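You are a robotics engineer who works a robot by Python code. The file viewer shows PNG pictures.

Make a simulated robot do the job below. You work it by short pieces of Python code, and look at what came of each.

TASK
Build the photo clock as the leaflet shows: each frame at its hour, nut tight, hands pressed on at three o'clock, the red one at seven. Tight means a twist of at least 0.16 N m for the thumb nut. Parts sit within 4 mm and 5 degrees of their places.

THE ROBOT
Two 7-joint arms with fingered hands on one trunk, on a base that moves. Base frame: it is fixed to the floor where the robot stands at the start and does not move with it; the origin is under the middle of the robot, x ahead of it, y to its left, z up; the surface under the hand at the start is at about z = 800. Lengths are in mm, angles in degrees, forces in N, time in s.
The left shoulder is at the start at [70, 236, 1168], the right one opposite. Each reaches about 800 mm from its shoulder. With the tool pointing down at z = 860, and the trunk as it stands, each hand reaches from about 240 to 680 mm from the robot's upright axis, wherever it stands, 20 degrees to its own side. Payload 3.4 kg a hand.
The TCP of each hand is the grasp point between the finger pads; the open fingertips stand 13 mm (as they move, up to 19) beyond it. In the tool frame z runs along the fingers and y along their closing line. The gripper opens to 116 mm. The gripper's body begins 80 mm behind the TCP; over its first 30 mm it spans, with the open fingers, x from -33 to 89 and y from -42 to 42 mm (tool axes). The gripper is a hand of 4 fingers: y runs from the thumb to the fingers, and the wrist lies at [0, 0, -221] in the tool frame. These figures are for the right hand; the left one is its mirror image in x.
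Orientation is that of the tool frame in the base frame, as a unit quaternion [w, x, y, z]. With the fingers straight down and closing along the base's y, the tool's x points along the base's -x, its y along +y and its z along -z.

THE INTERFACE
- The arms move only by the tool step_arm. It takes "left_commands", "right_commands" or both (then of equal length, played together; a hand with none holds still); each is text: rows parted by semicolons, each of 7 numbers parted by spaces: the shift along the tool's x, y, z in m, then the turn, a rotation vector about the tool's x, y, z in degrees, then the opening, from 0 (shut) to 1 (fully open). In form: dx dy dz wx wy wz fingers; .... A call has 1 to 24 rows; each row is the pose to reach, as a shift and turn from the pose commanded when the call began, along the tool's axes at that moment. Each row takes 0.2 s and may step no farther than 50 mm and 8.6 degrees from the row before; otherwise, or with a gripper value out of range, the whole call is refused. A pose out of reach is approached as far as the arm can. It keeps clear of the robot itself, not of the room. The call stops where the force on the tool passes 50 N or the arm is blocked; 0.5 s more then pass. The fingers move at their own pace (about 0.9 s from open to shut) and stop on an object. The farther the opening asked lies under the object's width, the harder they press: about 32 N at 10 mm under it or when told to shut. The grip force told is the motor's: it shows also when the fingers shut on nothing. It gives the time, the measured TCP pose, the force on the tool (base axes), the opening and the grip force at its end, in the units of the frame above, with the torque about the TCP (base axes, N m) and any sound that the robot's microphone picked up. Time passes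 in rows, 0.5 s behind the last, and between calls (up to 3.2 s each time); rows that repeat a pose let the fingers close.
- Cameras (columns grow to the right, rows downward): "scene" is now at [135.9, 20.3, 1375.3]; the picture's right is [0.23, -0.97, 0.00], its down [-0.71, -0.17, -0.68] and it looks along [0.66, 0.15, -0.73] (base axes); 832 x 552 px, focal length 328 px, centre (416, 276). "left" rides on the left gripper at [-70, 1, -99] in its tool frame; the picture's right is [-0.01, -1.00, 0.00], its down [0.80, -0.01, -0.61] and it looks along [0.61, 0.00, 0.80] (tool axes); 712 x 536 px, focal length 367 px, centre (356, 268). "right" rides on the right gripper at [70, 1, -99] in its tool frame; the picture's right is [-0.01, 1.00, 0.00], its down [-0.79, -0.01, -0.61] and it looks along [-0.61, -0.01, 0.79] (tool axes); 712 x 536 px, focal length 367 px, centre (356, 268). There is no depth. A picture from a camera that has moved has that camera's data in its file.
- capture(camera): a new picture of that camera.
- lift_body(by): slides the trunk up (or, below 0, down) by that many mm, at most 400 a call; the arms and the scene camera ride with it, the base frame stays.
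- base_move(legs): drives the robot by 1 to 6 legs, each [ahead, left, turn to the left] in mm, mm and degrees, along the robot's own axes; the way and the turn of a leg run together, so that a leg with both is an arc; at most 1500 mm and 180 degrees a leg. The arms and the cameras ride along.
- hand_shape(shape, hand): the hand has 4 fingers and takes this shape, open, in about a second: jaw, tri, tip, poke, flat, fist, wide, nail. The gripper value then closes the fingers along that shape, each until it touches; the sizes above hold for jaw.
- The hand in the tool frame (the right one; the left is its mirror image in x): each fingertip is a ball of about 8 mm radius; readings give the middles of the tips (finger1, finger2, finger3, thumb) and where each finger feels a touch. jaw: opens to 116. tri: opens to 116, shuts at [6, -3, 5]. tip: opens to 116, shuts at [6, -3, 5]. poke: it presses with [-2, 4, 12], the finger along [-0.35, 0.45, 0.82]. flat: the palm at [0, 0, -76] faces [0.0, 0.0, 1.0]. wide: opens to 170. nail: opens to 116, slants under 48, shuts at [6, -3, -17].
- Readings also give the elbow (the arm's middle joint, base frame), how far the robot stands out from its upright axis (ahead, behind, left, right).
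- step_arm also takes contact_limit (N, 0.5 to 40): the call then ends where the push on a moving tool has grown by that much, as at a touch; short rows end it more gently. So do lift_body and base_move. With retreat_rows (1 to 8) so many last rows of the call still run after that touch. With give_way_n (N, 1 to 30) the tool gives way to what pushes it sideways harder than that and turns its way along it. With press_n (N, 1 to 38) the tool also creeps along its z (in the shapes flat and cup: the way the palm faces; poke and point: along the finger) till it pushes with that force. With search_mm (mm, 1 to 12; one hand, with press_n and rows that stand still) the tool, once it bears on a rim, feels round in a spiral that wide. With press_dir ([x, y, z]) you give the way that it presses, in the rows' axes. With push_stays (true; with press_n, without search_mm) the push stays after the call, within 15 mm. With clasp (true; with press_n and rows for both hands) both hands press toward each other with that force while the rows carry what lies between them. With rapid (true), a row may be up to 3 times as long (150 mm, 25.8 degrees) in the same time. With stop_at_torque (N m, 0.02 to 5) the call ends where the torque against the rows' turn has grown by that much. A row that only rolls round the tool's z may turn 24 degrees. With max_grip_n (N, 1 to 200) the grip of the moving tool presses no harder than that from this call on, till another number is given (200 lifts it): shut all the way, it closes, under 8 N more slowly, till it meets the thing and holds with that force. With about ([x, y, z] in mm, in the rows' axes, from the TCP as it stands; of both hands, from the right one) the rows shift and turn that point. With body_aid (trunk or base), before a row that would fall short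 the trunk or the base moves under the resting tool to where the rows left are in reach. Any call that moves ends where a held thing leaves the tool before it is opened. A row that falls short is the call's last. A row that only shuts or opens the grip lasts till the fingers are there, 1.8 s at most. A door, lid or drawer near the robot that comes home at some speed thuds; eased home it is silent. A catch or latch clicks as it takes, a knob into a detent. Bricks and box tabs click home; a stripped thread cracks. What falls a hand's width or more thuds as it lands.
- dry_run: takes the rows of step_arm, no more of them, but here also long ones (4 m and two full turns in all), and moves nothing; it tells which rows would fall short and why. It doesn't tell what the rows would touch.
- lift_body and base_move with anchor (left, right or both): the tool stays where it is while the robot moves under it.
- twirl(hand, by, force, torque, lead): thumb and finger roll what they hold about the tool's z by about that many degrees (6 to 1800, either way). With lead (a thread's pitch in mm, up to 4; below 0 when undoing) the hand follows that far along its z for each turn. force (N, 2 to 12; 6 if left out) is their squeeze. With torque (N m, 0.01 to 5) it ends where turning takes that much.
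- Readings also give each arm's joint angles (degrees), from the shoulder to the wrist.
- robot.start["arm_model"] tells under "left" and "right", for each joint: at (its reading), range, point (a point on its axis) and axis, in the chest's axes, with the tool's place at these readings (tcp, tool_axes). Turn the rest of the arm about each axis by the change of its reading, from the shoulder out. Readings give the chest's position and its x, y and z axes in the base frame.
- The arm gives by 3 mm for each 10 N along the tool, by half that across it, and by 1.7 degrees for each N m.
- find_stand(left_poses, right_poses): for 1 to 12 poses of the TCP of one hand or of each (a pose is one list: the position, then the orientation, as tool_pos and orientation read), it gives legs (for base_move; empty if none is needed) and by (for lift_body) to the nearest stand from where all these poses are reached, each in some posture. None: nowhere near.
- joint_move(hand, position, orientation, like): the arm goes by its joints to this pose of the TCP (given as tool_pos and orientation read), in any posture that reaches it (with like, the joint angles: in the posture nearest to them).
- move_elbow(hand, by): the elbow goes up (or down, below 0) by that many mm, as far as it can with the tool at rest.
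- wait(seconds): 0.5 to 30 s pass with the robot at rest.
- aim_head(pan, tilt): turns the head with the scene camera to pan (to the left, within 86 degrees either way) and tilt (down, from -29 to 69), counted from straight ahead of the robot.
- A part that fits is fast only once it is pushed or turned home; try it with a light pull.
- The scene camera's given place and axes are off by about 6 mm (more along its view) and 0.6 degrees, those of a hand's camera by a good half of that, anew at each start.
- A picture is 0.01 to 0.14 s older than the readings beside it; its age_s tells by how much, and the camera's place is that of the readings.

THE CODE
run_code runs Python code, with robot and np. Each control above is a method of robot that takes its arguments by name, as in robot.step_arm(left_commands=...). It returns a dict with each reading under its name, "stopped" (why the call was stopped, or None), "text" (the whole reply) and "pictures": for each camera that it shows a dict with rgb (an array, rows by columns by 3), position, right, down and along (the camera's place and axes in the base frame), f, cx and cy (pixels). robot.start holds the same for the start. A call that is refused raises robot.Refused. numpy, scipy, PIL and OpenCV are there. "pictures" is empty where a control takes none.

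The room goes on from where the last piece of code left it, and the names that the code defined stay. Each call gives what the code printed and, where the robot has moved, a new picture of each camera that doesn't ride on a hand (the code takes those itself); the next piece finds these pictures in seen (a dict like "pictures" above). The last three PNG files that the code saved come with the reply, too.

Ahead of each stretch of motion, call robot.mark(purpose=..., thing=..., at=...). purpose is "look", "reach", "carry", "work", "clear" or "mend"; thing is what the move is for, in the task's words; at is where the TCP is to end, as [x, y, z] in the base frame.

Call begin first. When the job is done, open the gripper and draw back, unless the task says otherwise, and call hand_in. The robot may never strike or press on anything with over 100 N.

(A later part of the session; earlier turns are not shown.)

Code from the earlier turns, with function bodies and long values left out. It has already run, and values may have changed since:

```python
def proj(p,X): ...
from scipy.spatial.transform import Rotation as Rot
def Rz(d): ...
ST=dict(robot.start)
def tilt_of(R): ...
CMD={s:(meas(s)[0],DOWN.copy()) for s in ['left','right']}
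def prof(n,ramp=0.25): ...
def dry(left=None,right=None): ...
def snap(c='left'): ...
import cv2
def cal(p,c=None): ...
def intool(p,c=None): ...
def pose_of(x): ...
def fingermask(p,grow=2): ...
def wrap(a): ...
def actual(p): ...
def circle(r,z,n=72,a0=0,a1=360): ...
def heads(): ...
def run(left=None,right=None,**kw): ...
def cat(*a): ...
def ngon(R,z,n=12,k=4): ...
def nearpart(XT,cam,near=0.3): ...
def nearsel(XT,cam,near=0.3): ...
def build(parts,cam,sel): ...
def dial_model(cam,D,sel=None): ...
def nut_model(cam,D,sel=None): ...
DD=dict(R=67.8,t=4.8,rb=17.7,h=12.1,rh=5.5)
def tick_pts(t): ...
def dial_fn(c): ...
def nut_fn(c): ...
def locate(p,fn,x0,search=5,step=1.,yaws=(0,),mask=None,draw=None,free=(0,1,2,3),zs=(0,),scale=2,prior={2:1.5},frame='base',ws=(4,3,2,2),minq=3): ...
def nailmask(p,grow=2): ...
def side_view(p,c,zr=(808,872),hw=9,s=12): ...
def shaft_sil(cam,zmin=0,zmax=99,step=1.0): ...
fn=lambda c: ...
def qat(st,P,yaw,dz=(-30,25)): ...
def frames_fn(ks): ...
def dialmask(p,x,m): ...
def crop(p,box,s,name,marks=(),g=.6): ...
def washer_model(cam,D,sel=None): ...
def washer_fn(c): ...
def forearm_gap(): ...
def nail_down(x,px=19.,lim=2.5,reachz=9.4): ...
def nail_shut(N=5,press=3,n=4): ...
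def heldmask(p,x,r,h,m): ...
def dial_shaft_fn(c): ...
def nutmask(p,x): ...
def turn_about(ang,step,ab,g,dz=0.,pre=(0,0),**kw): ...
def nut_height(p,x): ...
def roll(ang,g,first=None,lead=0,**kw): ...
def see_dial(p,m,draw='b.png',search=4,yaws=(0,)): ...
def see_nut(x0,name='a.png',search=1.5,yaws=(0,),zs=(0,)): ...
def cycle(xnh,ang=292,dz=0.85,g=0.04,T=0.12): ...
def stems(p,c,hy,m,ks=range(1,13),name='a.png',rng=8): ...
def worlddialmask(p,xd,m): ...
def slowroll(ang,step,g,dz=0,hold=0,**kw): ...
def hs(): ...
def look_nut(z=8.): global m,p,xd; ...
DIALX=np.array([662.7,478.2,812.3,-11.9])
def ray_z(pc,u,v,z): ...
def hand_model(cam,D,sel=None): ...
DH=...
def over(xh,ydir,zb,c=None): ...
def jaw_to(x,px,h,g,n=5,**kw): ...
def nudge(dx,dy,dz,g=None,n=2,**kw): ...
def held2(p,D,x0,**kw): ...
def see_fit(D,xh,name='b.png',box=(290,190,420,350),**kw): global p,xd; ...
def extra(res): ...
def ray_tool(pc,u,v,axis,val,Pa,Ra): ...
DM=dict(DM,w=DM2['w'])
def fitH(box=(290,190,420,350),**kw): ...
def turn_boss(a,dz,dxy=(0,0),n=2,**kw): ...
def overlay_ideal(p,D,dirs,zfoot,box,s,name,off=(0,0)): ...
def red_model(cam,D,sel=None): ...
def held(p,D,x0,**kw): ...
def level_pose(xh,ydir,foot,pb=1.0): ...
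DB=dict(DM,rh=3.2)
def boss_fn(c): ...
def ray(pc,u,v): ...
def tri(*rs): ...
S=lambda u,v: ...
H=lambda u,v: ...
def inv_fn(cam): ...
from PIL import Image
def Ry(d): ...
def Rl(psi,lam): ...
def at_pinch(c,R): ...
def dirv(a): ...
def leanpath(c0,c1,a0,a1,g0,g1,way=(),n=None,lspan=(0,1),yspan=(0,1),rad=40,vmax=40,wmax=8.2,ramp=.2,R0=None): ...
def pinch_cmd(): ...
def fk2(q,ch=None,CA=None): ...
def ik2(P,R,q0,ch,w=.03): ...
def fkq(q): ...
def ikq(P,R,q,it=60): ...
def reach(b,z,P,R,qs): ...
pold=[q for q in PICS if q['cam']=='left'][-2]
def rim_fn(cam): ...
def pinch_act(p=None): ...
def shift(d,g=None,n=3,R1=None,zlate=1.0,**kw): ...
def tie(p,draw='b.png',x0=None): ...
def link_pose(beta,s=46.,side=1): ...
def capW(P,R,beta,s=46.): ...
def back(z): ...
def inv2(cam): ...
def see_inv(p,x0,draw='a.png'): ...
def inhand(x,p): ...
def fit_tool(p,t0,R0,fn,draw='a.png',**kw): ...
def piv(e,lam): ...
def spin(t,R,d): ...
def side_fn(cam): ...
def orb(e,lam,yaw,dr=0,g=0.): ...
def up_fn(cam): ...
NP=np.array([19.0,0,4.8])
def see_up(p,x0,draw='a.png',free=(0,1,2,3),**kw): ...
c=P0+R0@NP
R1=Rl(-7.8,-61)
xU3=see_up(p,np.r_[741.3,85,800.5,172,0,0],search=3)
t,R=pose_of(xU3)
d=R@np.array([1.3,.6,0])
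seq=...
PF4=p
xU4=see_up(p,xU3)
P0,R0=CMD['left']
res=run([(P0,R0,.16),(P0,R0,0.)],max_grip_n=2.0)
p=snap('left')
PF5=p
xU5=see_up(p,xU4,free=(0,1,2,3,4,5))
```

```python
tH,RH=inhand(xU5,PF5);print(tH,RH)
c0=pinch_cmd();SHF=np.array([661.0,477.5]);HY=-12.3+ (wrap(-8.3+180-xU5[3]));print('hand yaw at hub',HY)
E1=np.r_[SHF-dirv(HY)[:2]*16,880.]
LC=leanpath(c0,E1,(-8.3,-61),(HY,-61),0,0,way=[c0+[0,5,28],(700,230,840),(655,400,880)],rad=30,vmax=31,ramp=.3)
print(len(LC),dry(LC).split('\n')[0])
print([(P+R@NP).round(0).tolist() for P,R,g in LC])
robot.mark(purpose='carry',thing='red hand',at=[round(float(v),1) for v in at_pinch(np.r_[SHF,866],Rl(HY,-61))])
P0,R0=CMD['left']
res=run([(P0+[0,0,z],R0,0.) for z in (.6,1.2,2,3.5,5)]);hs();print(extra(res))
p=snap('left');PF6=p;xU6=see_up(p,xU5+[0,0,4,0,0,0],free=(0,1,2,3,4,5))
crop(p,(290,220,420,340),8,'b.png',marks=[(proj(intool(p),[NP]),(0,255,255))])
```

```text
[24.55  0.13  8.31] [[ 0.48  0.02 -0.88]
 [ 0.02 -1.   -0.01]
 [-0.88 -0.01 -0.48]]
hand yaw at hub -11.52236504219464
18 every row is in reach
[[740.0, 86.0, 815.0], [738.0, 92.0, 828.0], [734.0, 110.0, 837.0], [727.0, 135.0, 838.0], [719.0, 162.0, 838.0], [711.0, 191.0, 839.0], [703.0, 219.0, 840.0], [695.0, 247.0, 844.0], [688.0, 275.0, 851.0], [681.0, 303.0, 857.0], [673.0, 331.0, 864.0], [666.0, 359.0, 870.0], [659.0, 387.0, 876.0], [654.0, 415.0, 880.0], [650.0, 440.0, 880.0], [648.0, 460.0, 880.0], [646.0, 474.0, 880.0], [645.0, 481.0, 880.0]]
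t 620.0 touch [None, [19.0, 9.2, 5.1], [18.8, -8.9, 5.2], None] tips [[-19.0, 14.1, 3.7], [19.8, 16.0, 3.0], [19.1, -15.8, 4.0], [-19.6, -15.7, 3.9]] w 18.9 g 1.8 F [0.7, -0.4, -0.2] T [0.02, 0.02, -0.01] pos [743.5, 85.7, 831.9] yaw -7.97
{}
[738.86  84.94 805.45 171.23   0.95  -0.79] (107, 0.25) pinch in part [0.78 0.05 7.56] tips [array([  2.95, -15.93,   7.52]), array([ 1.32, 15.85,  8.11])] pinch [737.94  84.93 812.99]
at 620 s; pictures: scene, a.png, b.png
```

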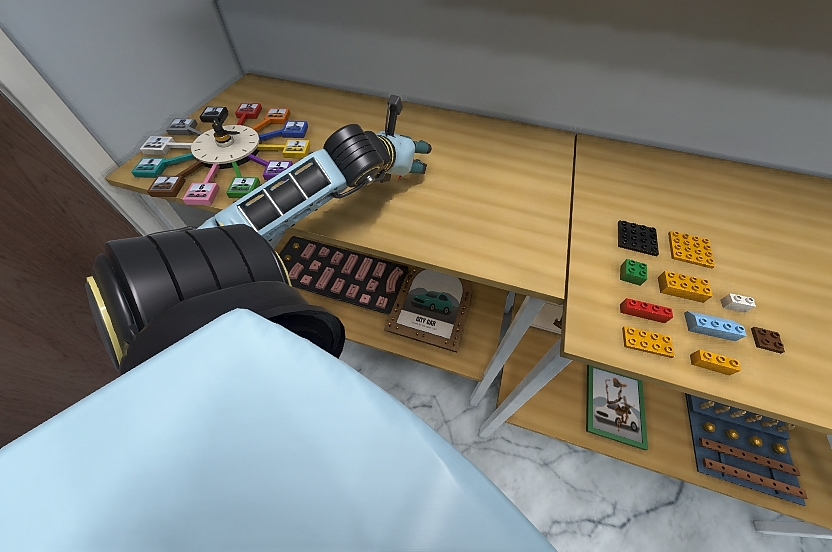

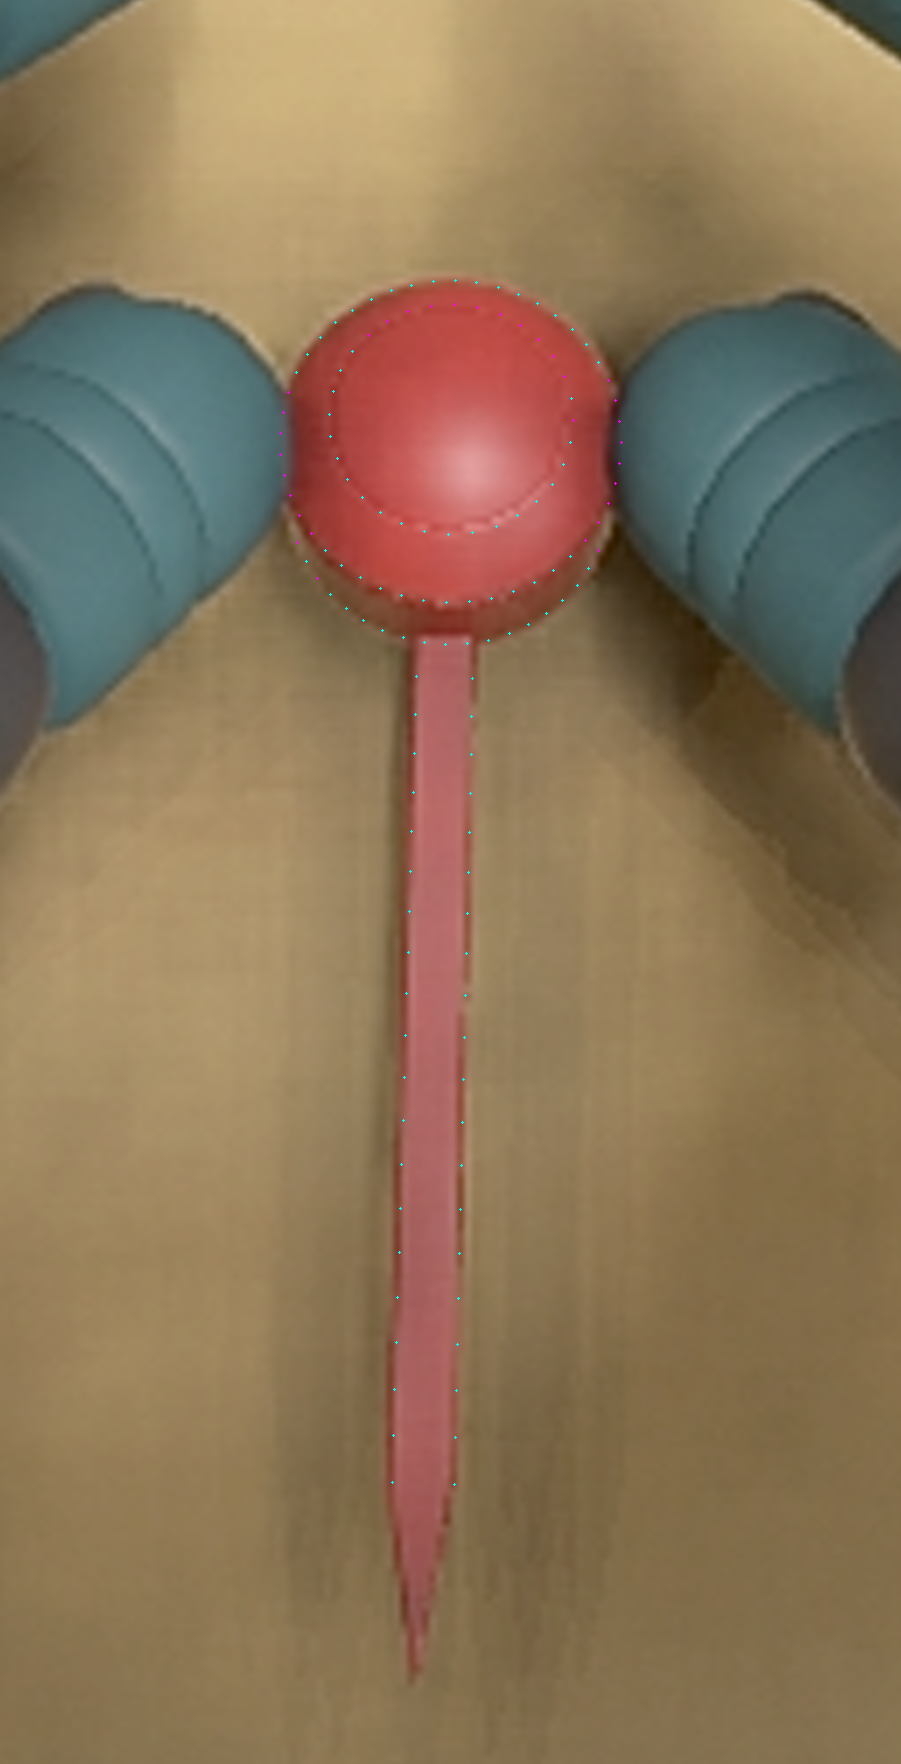

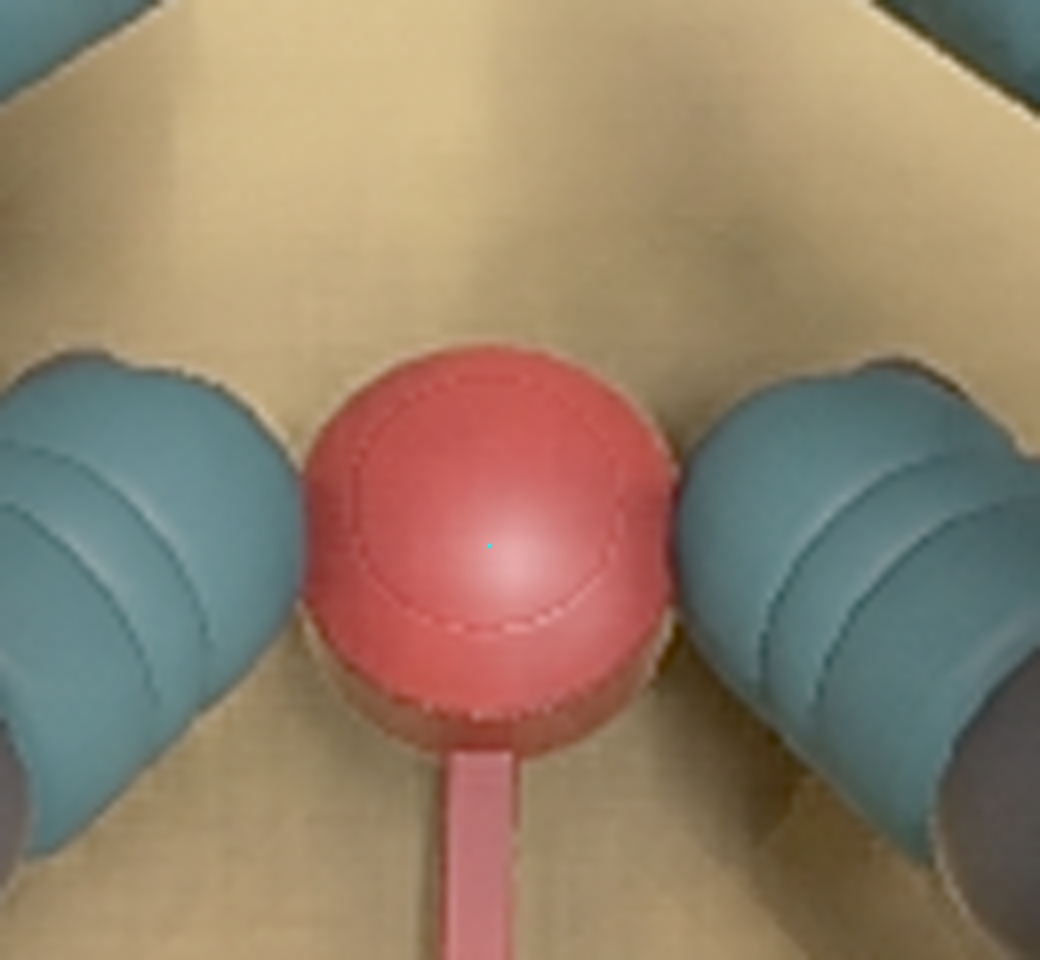

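```python
res=run(LC);hs();print(extra(res),ST['left_joint angles'],ST['left_elbow'])
p=snap('left');PG1=p
Image.fromarray(p['rgb']).resize((1424,1072),Image.LANCZOS).save('b.png')
crop(p,(290,200,420,340),8,'a.png',marks=[(proj(intool(p),[NP]),(0,255,255))])
print(pinch_act(),pinch_cmd())
```

```text
t 626.2 touch [None, [20.3, 8.9, 4.9], [19.7, -8.8, 6.5], None] tips [[-19.0, 14.1, 3.7], [19.8, 16.0, 3.0], [19.1, -15.8, 4.0], [-18.5, -15.7, 3.9]] w 18.3 g 1.5 F [0.2, 0.0, 0.9] T [0.03, -0.07, 0.0] pos [646.4, 480.4, 897.1] yaw -11.02
{} [-48.0, 44.8, 89.9, 74.3, -82.5, 67.1, -140.4] [234.1, 325.1, 922.6]
[641.58 482.29 878.35] [645.32 480.7  880.  ]
at 626 s; pictures: scene, b.png, a.png
```

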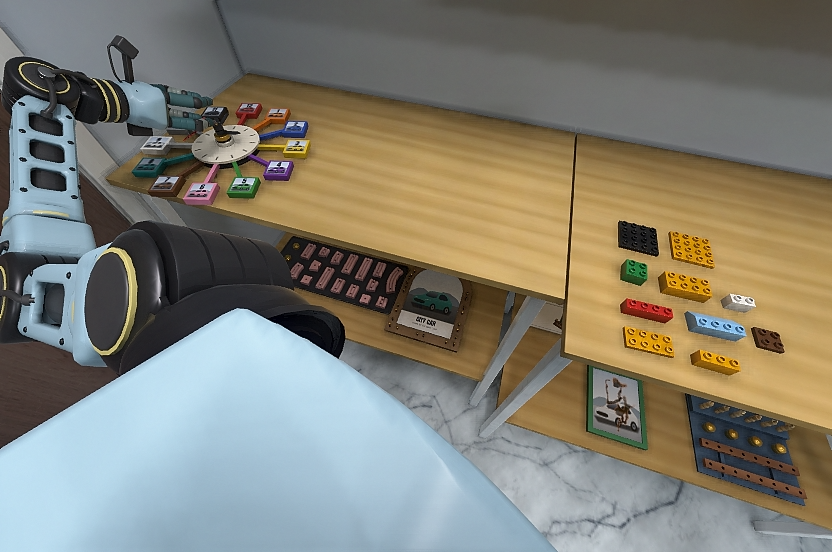

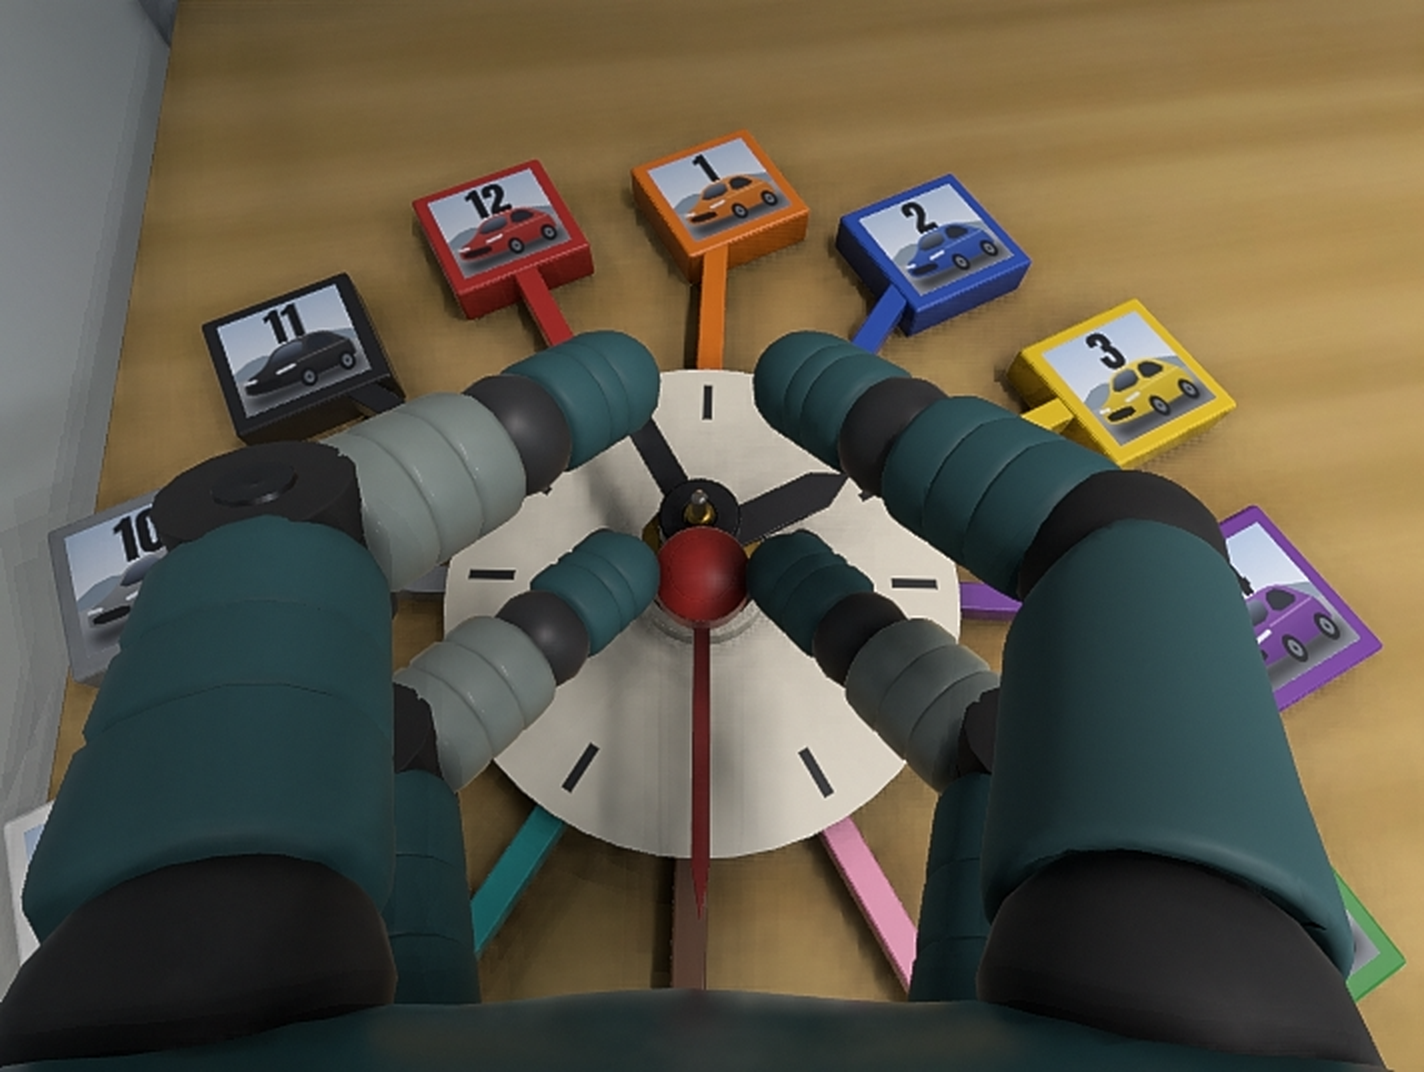

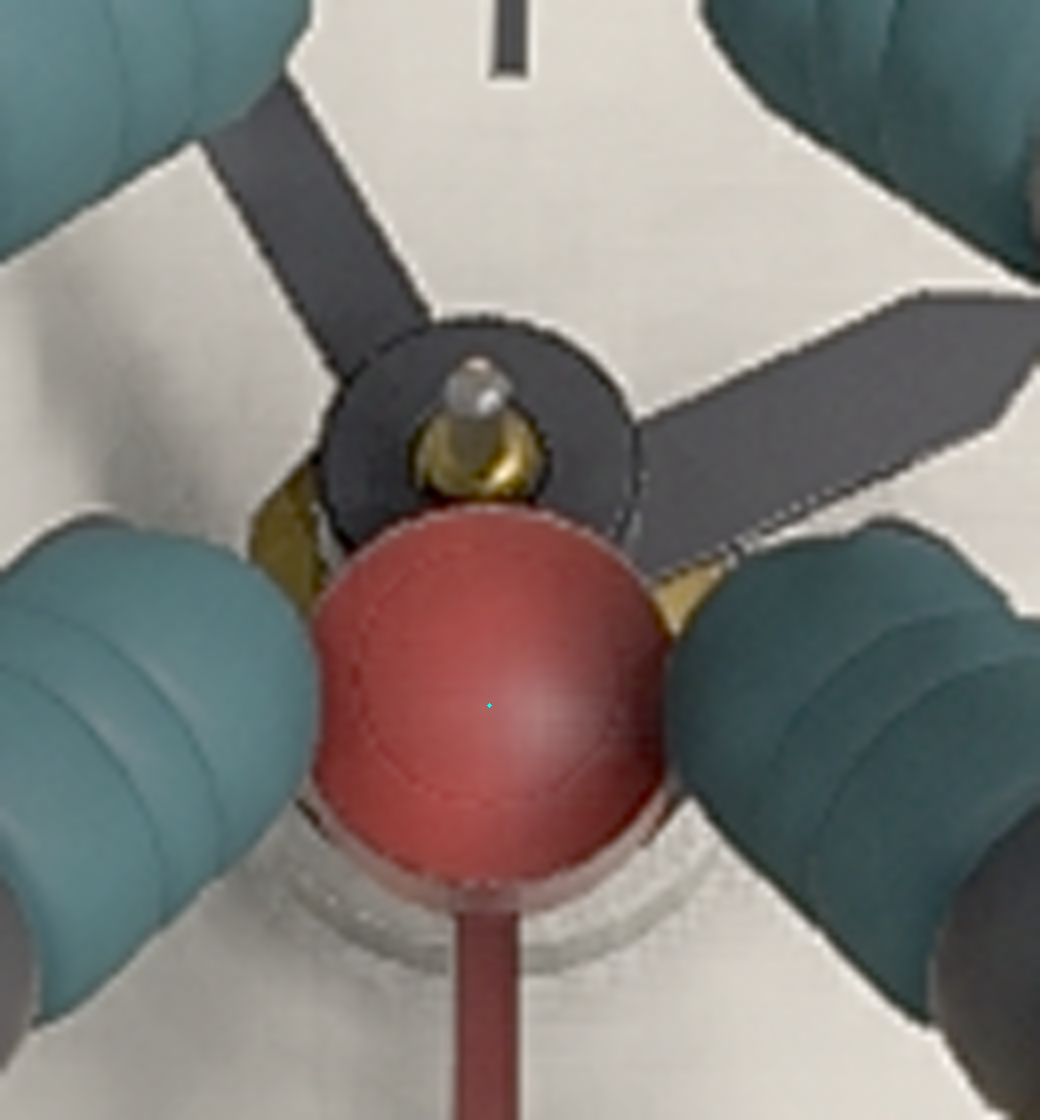

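```python
def capmask(p,t,R,grow=3):
    X=np.vstack([circle(9,0,24)[0],circle(9,8,24)[0]])@R.T+t;m=np.zeros(p['rgb'].shape[:2],np.uint8);pt=intool(p)
    cv2.fillConvexPoly(m,cv2.convexHull(proj(pt,X).astype(np.int32)),1)
    B=np.array([[s,y,z] for s in (8,60) for y in (-2,2) for z in (-4,3)])@R.T+t;cv2.fillConvexPoly(m,cv2.convexHull(proj(pt,B).astype(np.int32)),1)
    return cv2.dilate(m,np.ones((2*grow+1,)*2,np.uint8))>0
def tip_uv(p,t,R):
    """blade tip by redness along the blade's line"""
    pt=intool(p);s=np.arange(48,66,.1);uv=proj(pt,np.c_[s,0*s,0*s+2]@R.T+t);im=p['rgb'].astype(np.float32);red=(im[...,0]-im[...,1])/(im[...,0]+im[...,1]+1)
    W=np.array([[cv2.getRectSubPix(red,(1,1),(float(u+k-.5),float(v-.5)))[0,0] for k in np.arange(-7,7.1,.5)] for u,v in uv]);return s,uv,W
LB=[]
for q in (PF4,PF5,PF6,PG1):
    crop(q,(330,430,370,490),8,'t.png');LB.append(np.array(Image.open('t.png')))
Image.fromarray(np.hstack(LB)).save('c.png')
p=PG1;Pa,Ra=actual(p)
def w_from_hand(p,t,R):
    Pa,Ra=actual(p);Rw=Ra@R;yaw=np.degrees(np.arctan2(Rw[1,0],Rw[0,0]));e=Rot.from_matrix(Rz(-yaw)@Rw).as_euler('yxz',degrees=True);return np.r_[Pa+Ra@t,yaw,e[0],e[1]]
xG=see_up(p,w_from_hand(p,tH,RH)+[0,0,0,0,2,0],free=(0,1,2,3,4,5),prior={2:.5,4:6,5:3})
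tG,RG=inhand(xG,p);m=fingermask(p,2)|capmask(p,tG,RG)
xd,i=locate(p,dial_fn,np.r_[660,478,DIALX[2],DIALX[3]],mask=m,search=4,yaws=(-1,0,1),zs=(-1,0,1),free=(0,1,2,3),prior={2:3.},draw='b.png',scale=3);print('dial',xd,i,DIALX)
```

```text
[642.18 482.14 872.69 168.9    5.86   1.94] (102, 0.19) pinch in part [0.04 0.16 5.69] tips [array([  1.91, -15.83,   6.52]), array([ 0.82, 15.96,  5.59])] pinch [641.58 482.29 878.35]
dial [662.43 478.45 813.73 -11.81   0.     0.  ] (87, 0.22) [662.7 478.2 812.3 -11.9]
at 626 s; pictures: c.png, a.png, b.png
```

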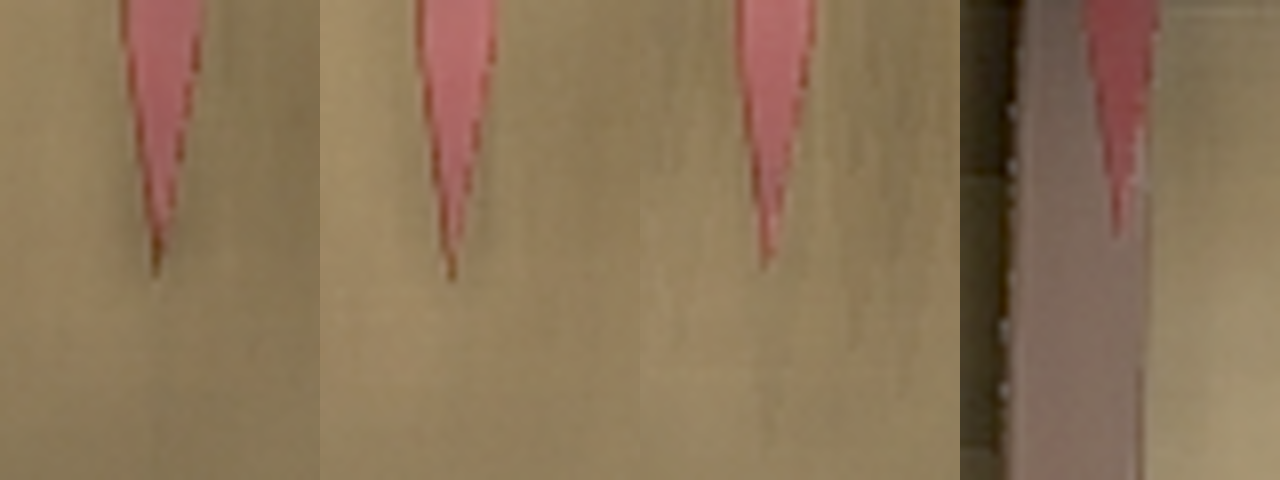

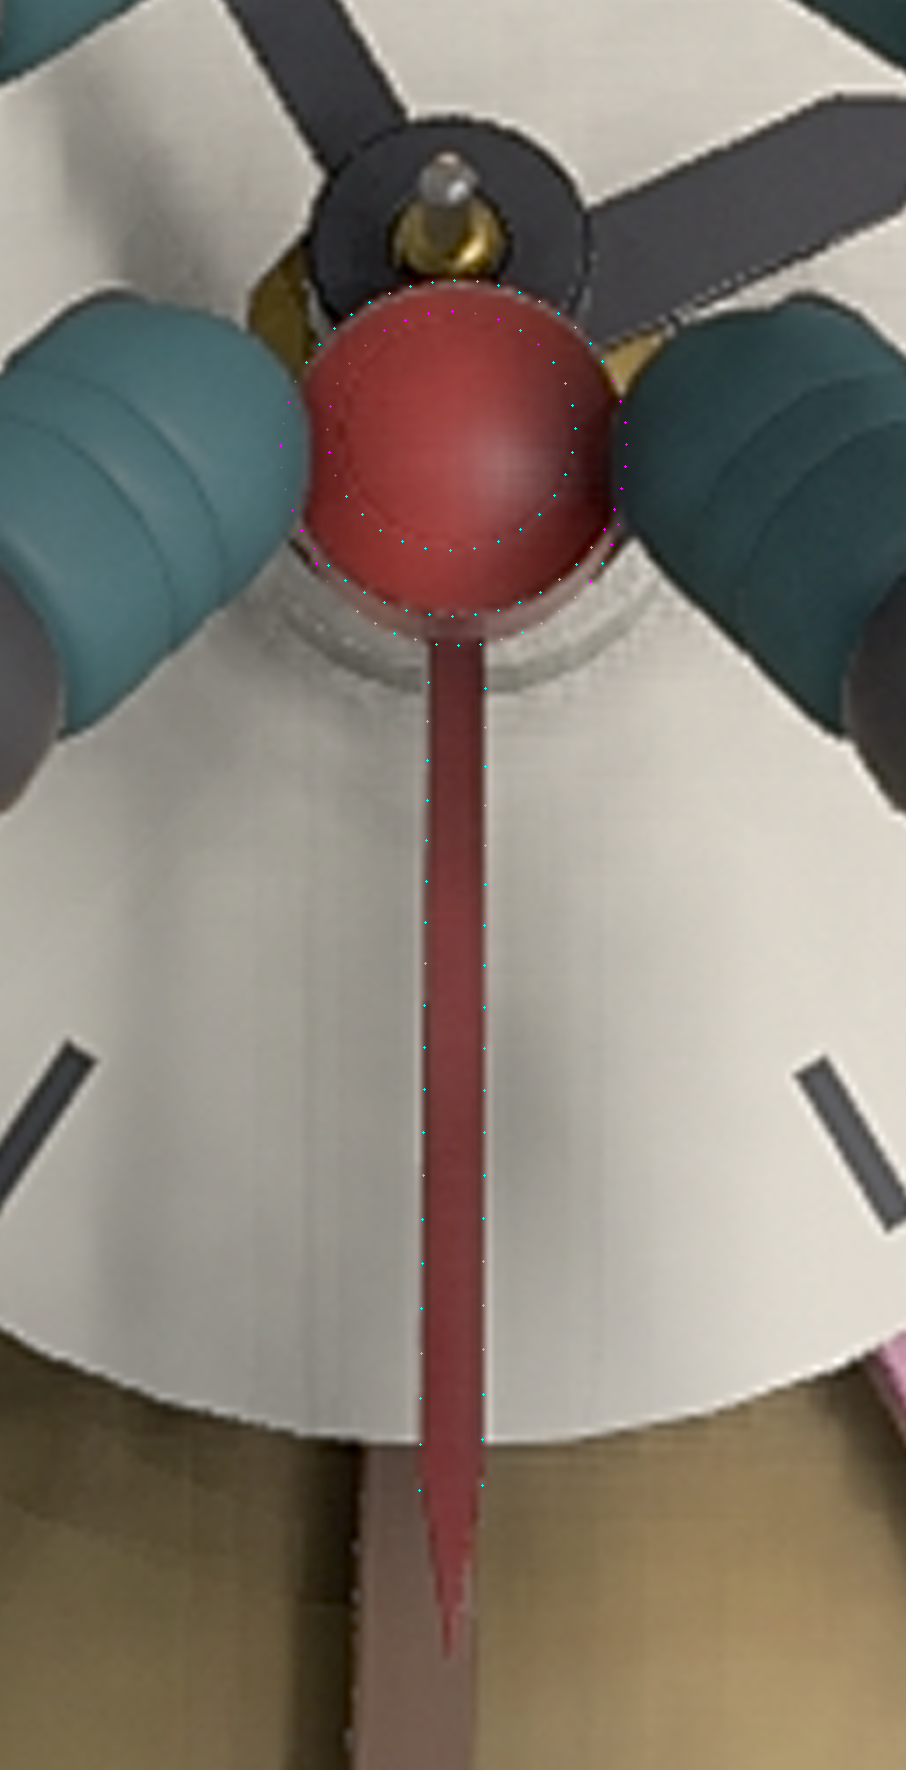

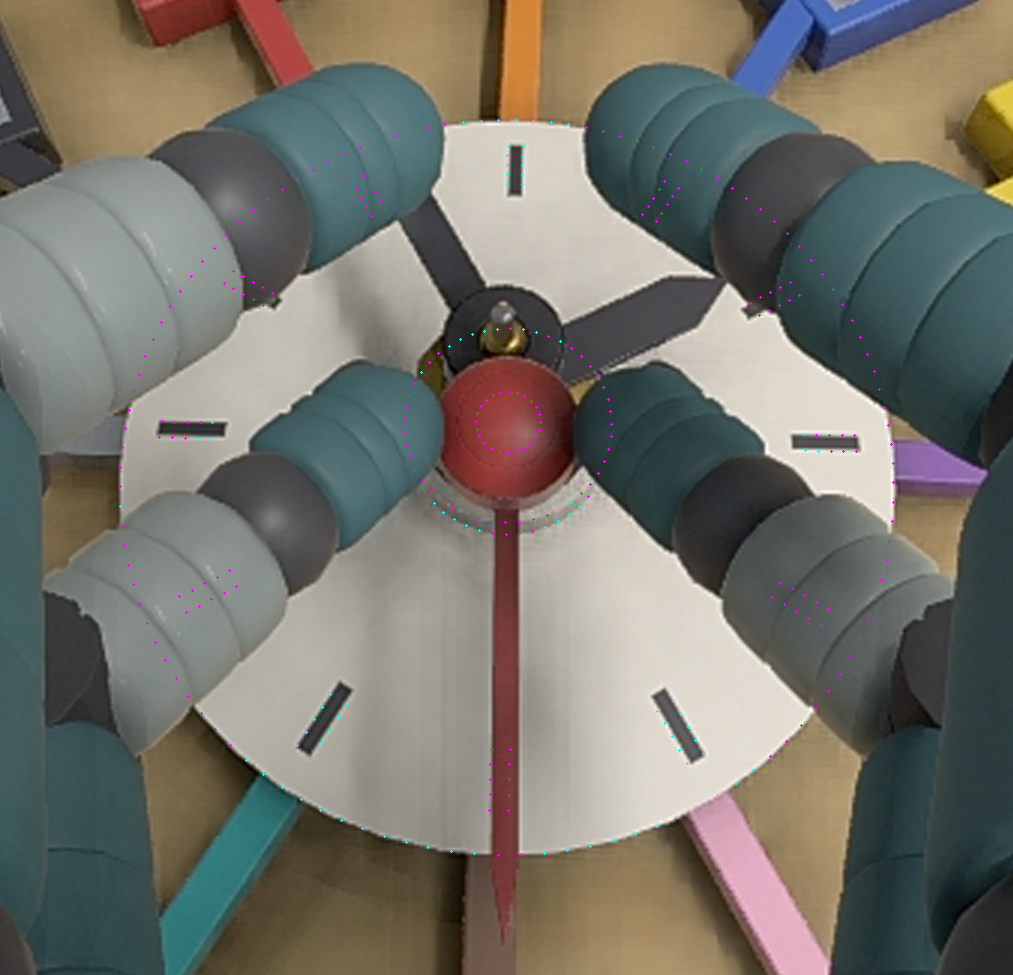

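```python
pc=cal(p);dz=xd[2]-812.3
def top_fn(c):
    return cat(circle(8.72,0,48),circle(3.2,0,20))
mb=fingermask(p,1)|capmask(p,tG,RG,1)
for z in (856.5,857.5,858.5):
    xb,i=locate(p,lambda c:circle(8.72,0,60),np.r_[ray_z(pc,350,257.7,z+dz)[:2],z+dz,0],mask=mb,search=.5,step=.5,free=(0,1),ws=(3,2,2),draw='a.png',scale=9);print(z,'boss',xb[:3],i,'rel dial',xb[:2]-xd[:2],Rz(11.5)@np.r_[xb[:2]-xd[:2],0])
xb,i=locate(p,lambda c:circle(8.72,0,60),np.r_[ray_z(pc,350,257.7,857.5+dz)[:2],857.5+dz,0],mask=mb,search=.5,step=.5,free=(0,1,2),prior={2:3},ws=(3,2,2));print('free z',xb[:3]-[0,0,dz],i)
for z in (862,863,864): q=ray_z(pc,349.6,249.1,z+dz);print(z,'pin',q,Rz(11.5)@np.r_[q[:2]-xd[:2],0])
S=xd[:2]+[.16,.46]
mk=[(proj(pc,circle(r,0,24)[0]+np.r_[S,z+dz]),c) for r,z,c in ((1.5,862.9,(0,255,255)),(.01,864.4,(255,0,0)),(3,856.5,(0,255,0)),(8.72,857.5,(255,0,255)))]
crop(p,(322,230,378,280),18,'b.png',marks=mk);crop(p,(322,230,378,280),18,'c.png');print(DB,DD,pc['position'])
```

```text
856.5 boss [663.14 478.93 857.93] (39, 0.29) rel dial [0.72 0.49] [0.6  0.62 0.  ]
857.5 boss [662.61 479.04 858.93] (39, 0.18) rel dial [0.19 0.6 ] [0.06 0.62 0.  ]
858.5 boss [662.09 479.14 859.93] (39, 0.12) rel dial [-0.34  0.7 ] [-0.47  0.61  0.  ]
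free z [661.99 479.15 858.69] (39, 0.11)
862 pin [664.38 478.81 863.43] [1.84 0.74 0.  ]
863 pin [663.88 478.89 864.43] [1.34 0.73 0.  ]
864 pin [663.39 478.97 865.43] [0.84 0.71 0.  ]
{'R': np.float64(8.72389883776553), 'h': np.float64(8.025491414639033), 'rh': 3.2, 'w': np.float64(3.241784729156541), 'L1': 53.0, 'L': 62.0, 't': 2.0, 'hole': 1} {'R': 67.8, 't': 4.8, 'rb': 17.7, 'h': 12.1, 'rh': 5.5} [ 596.42  490.31 1002.04]
at 626 s; pictures: a.png, b.png, c.png
```

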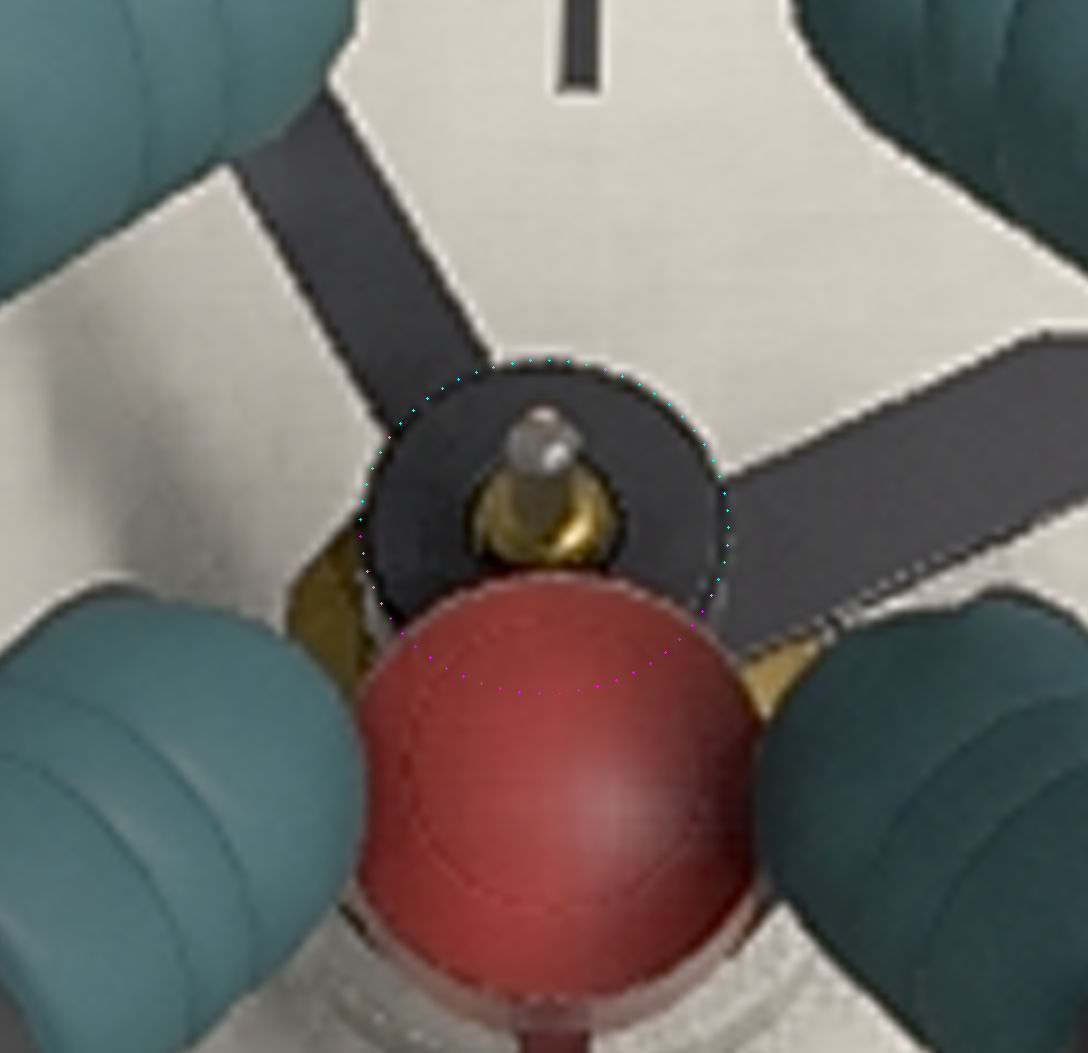

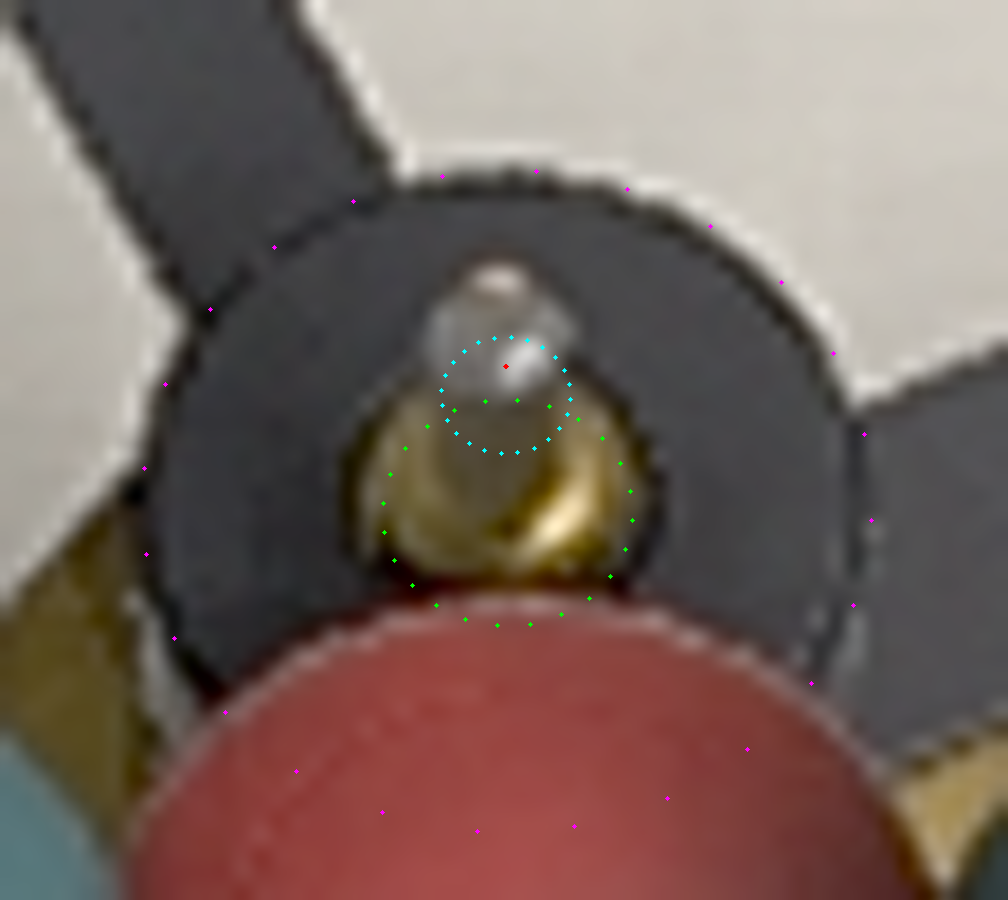

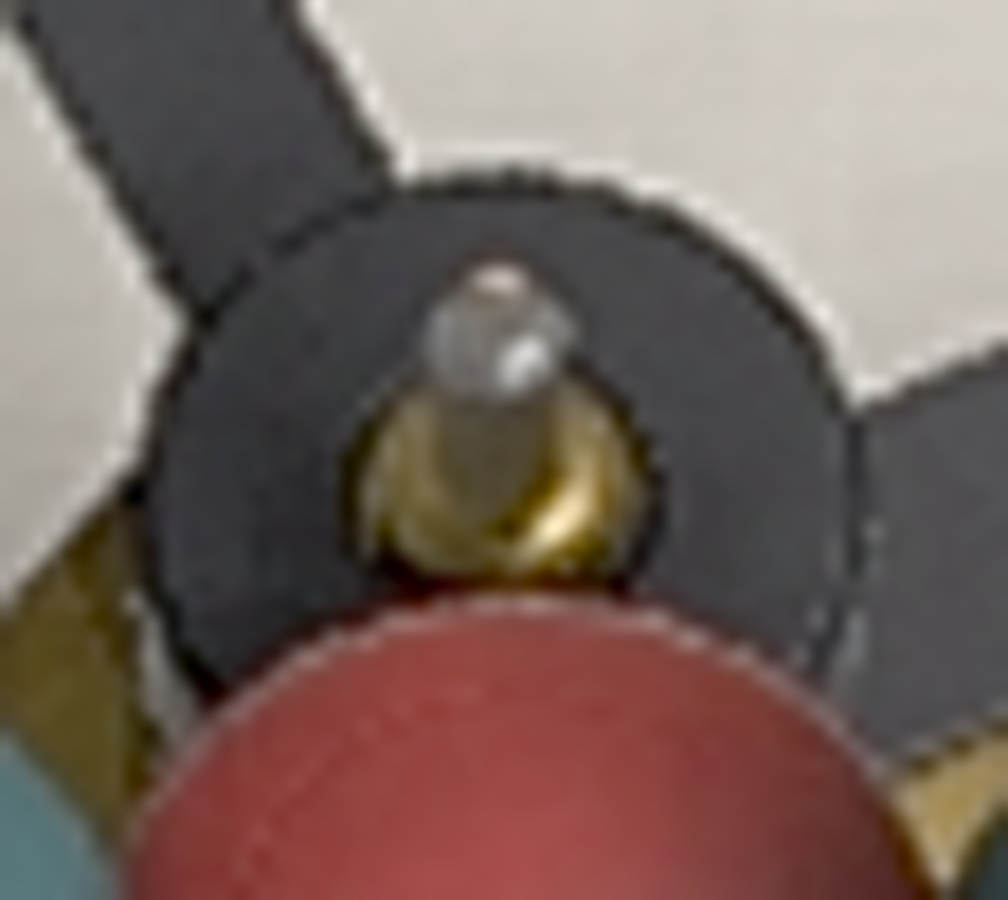

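```python
xdo,i=locate(pold,dial_fn,np.r_[664,478.3,813.2,-11.9],mask=fingermask(pold,2),search=1,yaws=(-1,0,1),zs=(-1,0,1),free=(0,1,2,3),prior={2:3.});print(xdo,i,cal(pold)['position'])
crop(pold,(322,212,378,262),18,'a.png')
```

```text
[664.1  478.29 813.16 -11.94   0.     0.  ] (145, 0.32) [754.59 496.86 983.75]
at 626 s; pictures: a.png
```

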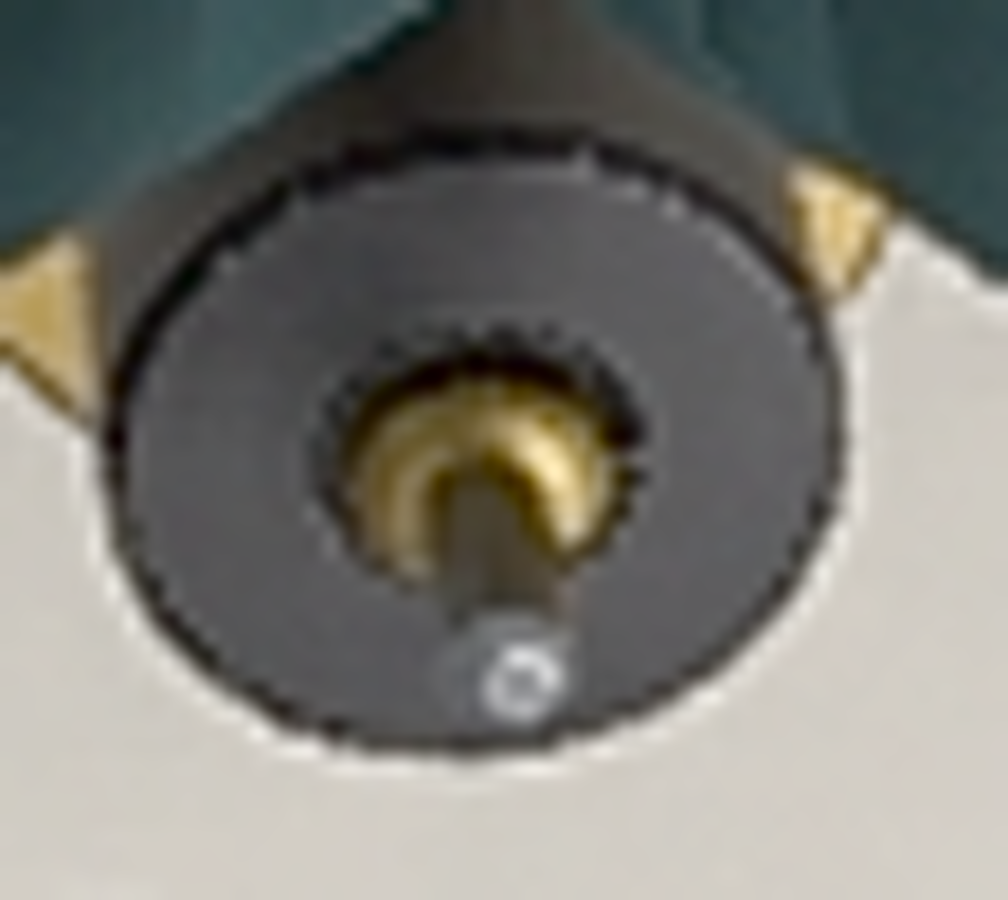

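```python
po=cal(pold);po['position']=po['position']+(xd[:3]-xdo[:3]);pc=cal(PG1)
PIN,e=tri(ray(po,350.45,249.3),ray(pc,349.67,248.5));print('pin',PIN,e,'rel dial',PIN-xd[:3],Rz(11.5)@(PIN-xd[:3]))
xbo,i=locate(pold,lambda c:circle(8.72,0,60),np.r_[ray_z(cal(pold),348.4,236.8,858.8),0],search=.5,step=.5,free=(0,1,2),prior={2:3},ws=(3,2,2));print(xbo[:3]-xdo[:3],i)
uo=proj(cal(pold),xbo[:3]);un=proj(pc,xb[:3]);BO,e=tri(ray(po,*uo),ray(pc,*un));print('boss',BO,e,BO-xd[:3],Rz(11.5)@(BO-xd[:3]))
print('cap foot',xG[:3],'above pin centre',xG[2]-PIN[2])
```

```text
pin [663.11 479.03 866.54] [0.0, 0.0] rel dial [ 0.68  0.59 52.81] [ 0.55  0.71 52.81]
[ 0.15  0.57 44.34] (59, 0.16)
boss [662.79 479.04 858.38] [0.0, 0.0] [ 0.37  0.59 44.64] [ 0.24  0.65 44.64]
cap foot [642.18 482.14 872.69] above pin centre 6.150730161167758
at 626 s; pictures: none, as the robot has not moved
```

```python
# a model of the two fitted hands, taken from this picture, for the blind approach
def blade_fn(D,s0,s1):
    def f(c):
        X=[];T=[]
        for sg in (1,-1):
            for s in np.linspace(s0,s1,14): X.append([s,sg*D['w'],2.]);T.append([1,0,0])
            d=np.array([D['L']-D['L1'],-sg*D['w'],0])
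            for s in np.linspace(.15,.85,6): X.append([D['L1']+d[0]*s,sg*D['w']+d[1]*s,2.]);T.append(d/np.linalg.norm(d))
        return np.array(X),np.array(T,float)
    return f
zb=BO[2]-8.03
xm,i=locate(PG1,blade_fn(DM,11,50),np.r_[BO[:2],zb,18.],mask=m,search=0,yaws=(-2,-1,0,1,2),free=(3,),ws=(3,2,2));print('minute',xm[:4],i)
xhh,i=locate(PG1,blade_fn(DH,11,33),np.r_[BO[:2],zb-9.3,-73.9],mask=m,search=0,yaws=(-2,-1,0,1,2),free=(2,3),prior={2:1},ws=(3,2,2));print('hour',xhh[:4],i)
def foot_ray(x,p,h=7.5):
    """slide the fitted cap along its ray till the pinch is h above its foot"""
    o=cal(p)['position'];t,R=pose_of(x);c=t+R@[0,0,8];k=(pinch_act(p)[2]-h+8-o[2])/(c[2]-o[2]);y=x.copy();y[:3]=o+(c-o)*k-R@[0,0,8];return y
xG2=foot_ray(xG,PG1,7.0);print(xG2)
def aim(x,p,foot,yaw,pitch,n,dzlate=1.,**kw):
    """move so that the held part goes from x to foot, yaw, pitch"""
    t,R=pose_of(x);Q=pose_of(np.r_[0,0,0,yaw,pitch,x[5]])[1]@R.T;c=pinch_act(p);c1=np.array(foot)+Q@(c-t)
    return shift(c1-c,n=n,R1=Q@CMD['left'][1],zlate=dzlate,**kw)
robot.mark(purpose='carry',thing='red hand',at=[669,477,884])
res=aim(xG2,PG1,np.r_[PIN[:2],871.2],167.8,-1.5,5);hs();print(extra(res))
p=snap('left');PG2=p
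crop(p,(270,190,440,380),6,'b.png');print(pinch_act(),pinch_cmd(),tilt_of(CMD['left'][1]))
```

```text
minute [662.79 479.04 850.35  17.73] (11, 0.45)
hour [662.79 479.04 840.98 -74.8 ] (18, 0.17)
[642.66 482.06 871.39 168.9    5.86   1.94]
t 627.7 touch [None, [20.2, 9.5, 5.9], [20.4, -10.0, 5.9], None] tips [[-19.0, 14.1, 3.7], [19.8, 16.0, 3.0], [19.1, -15.8, 4.0], [-18.5, -15.7, 3.9]] w 18.3 g 1.9 F [0.9, -0.7, 0.1] T [-0.01, 0.02, 0.02] pos [670.8, 476.6, 897.1] yaw -12.18
{}
[664.43 478.02 878.11] [666.66 477.51 879.89] 53.64497361741377
at 628 s; pictures: scene, b.png
```

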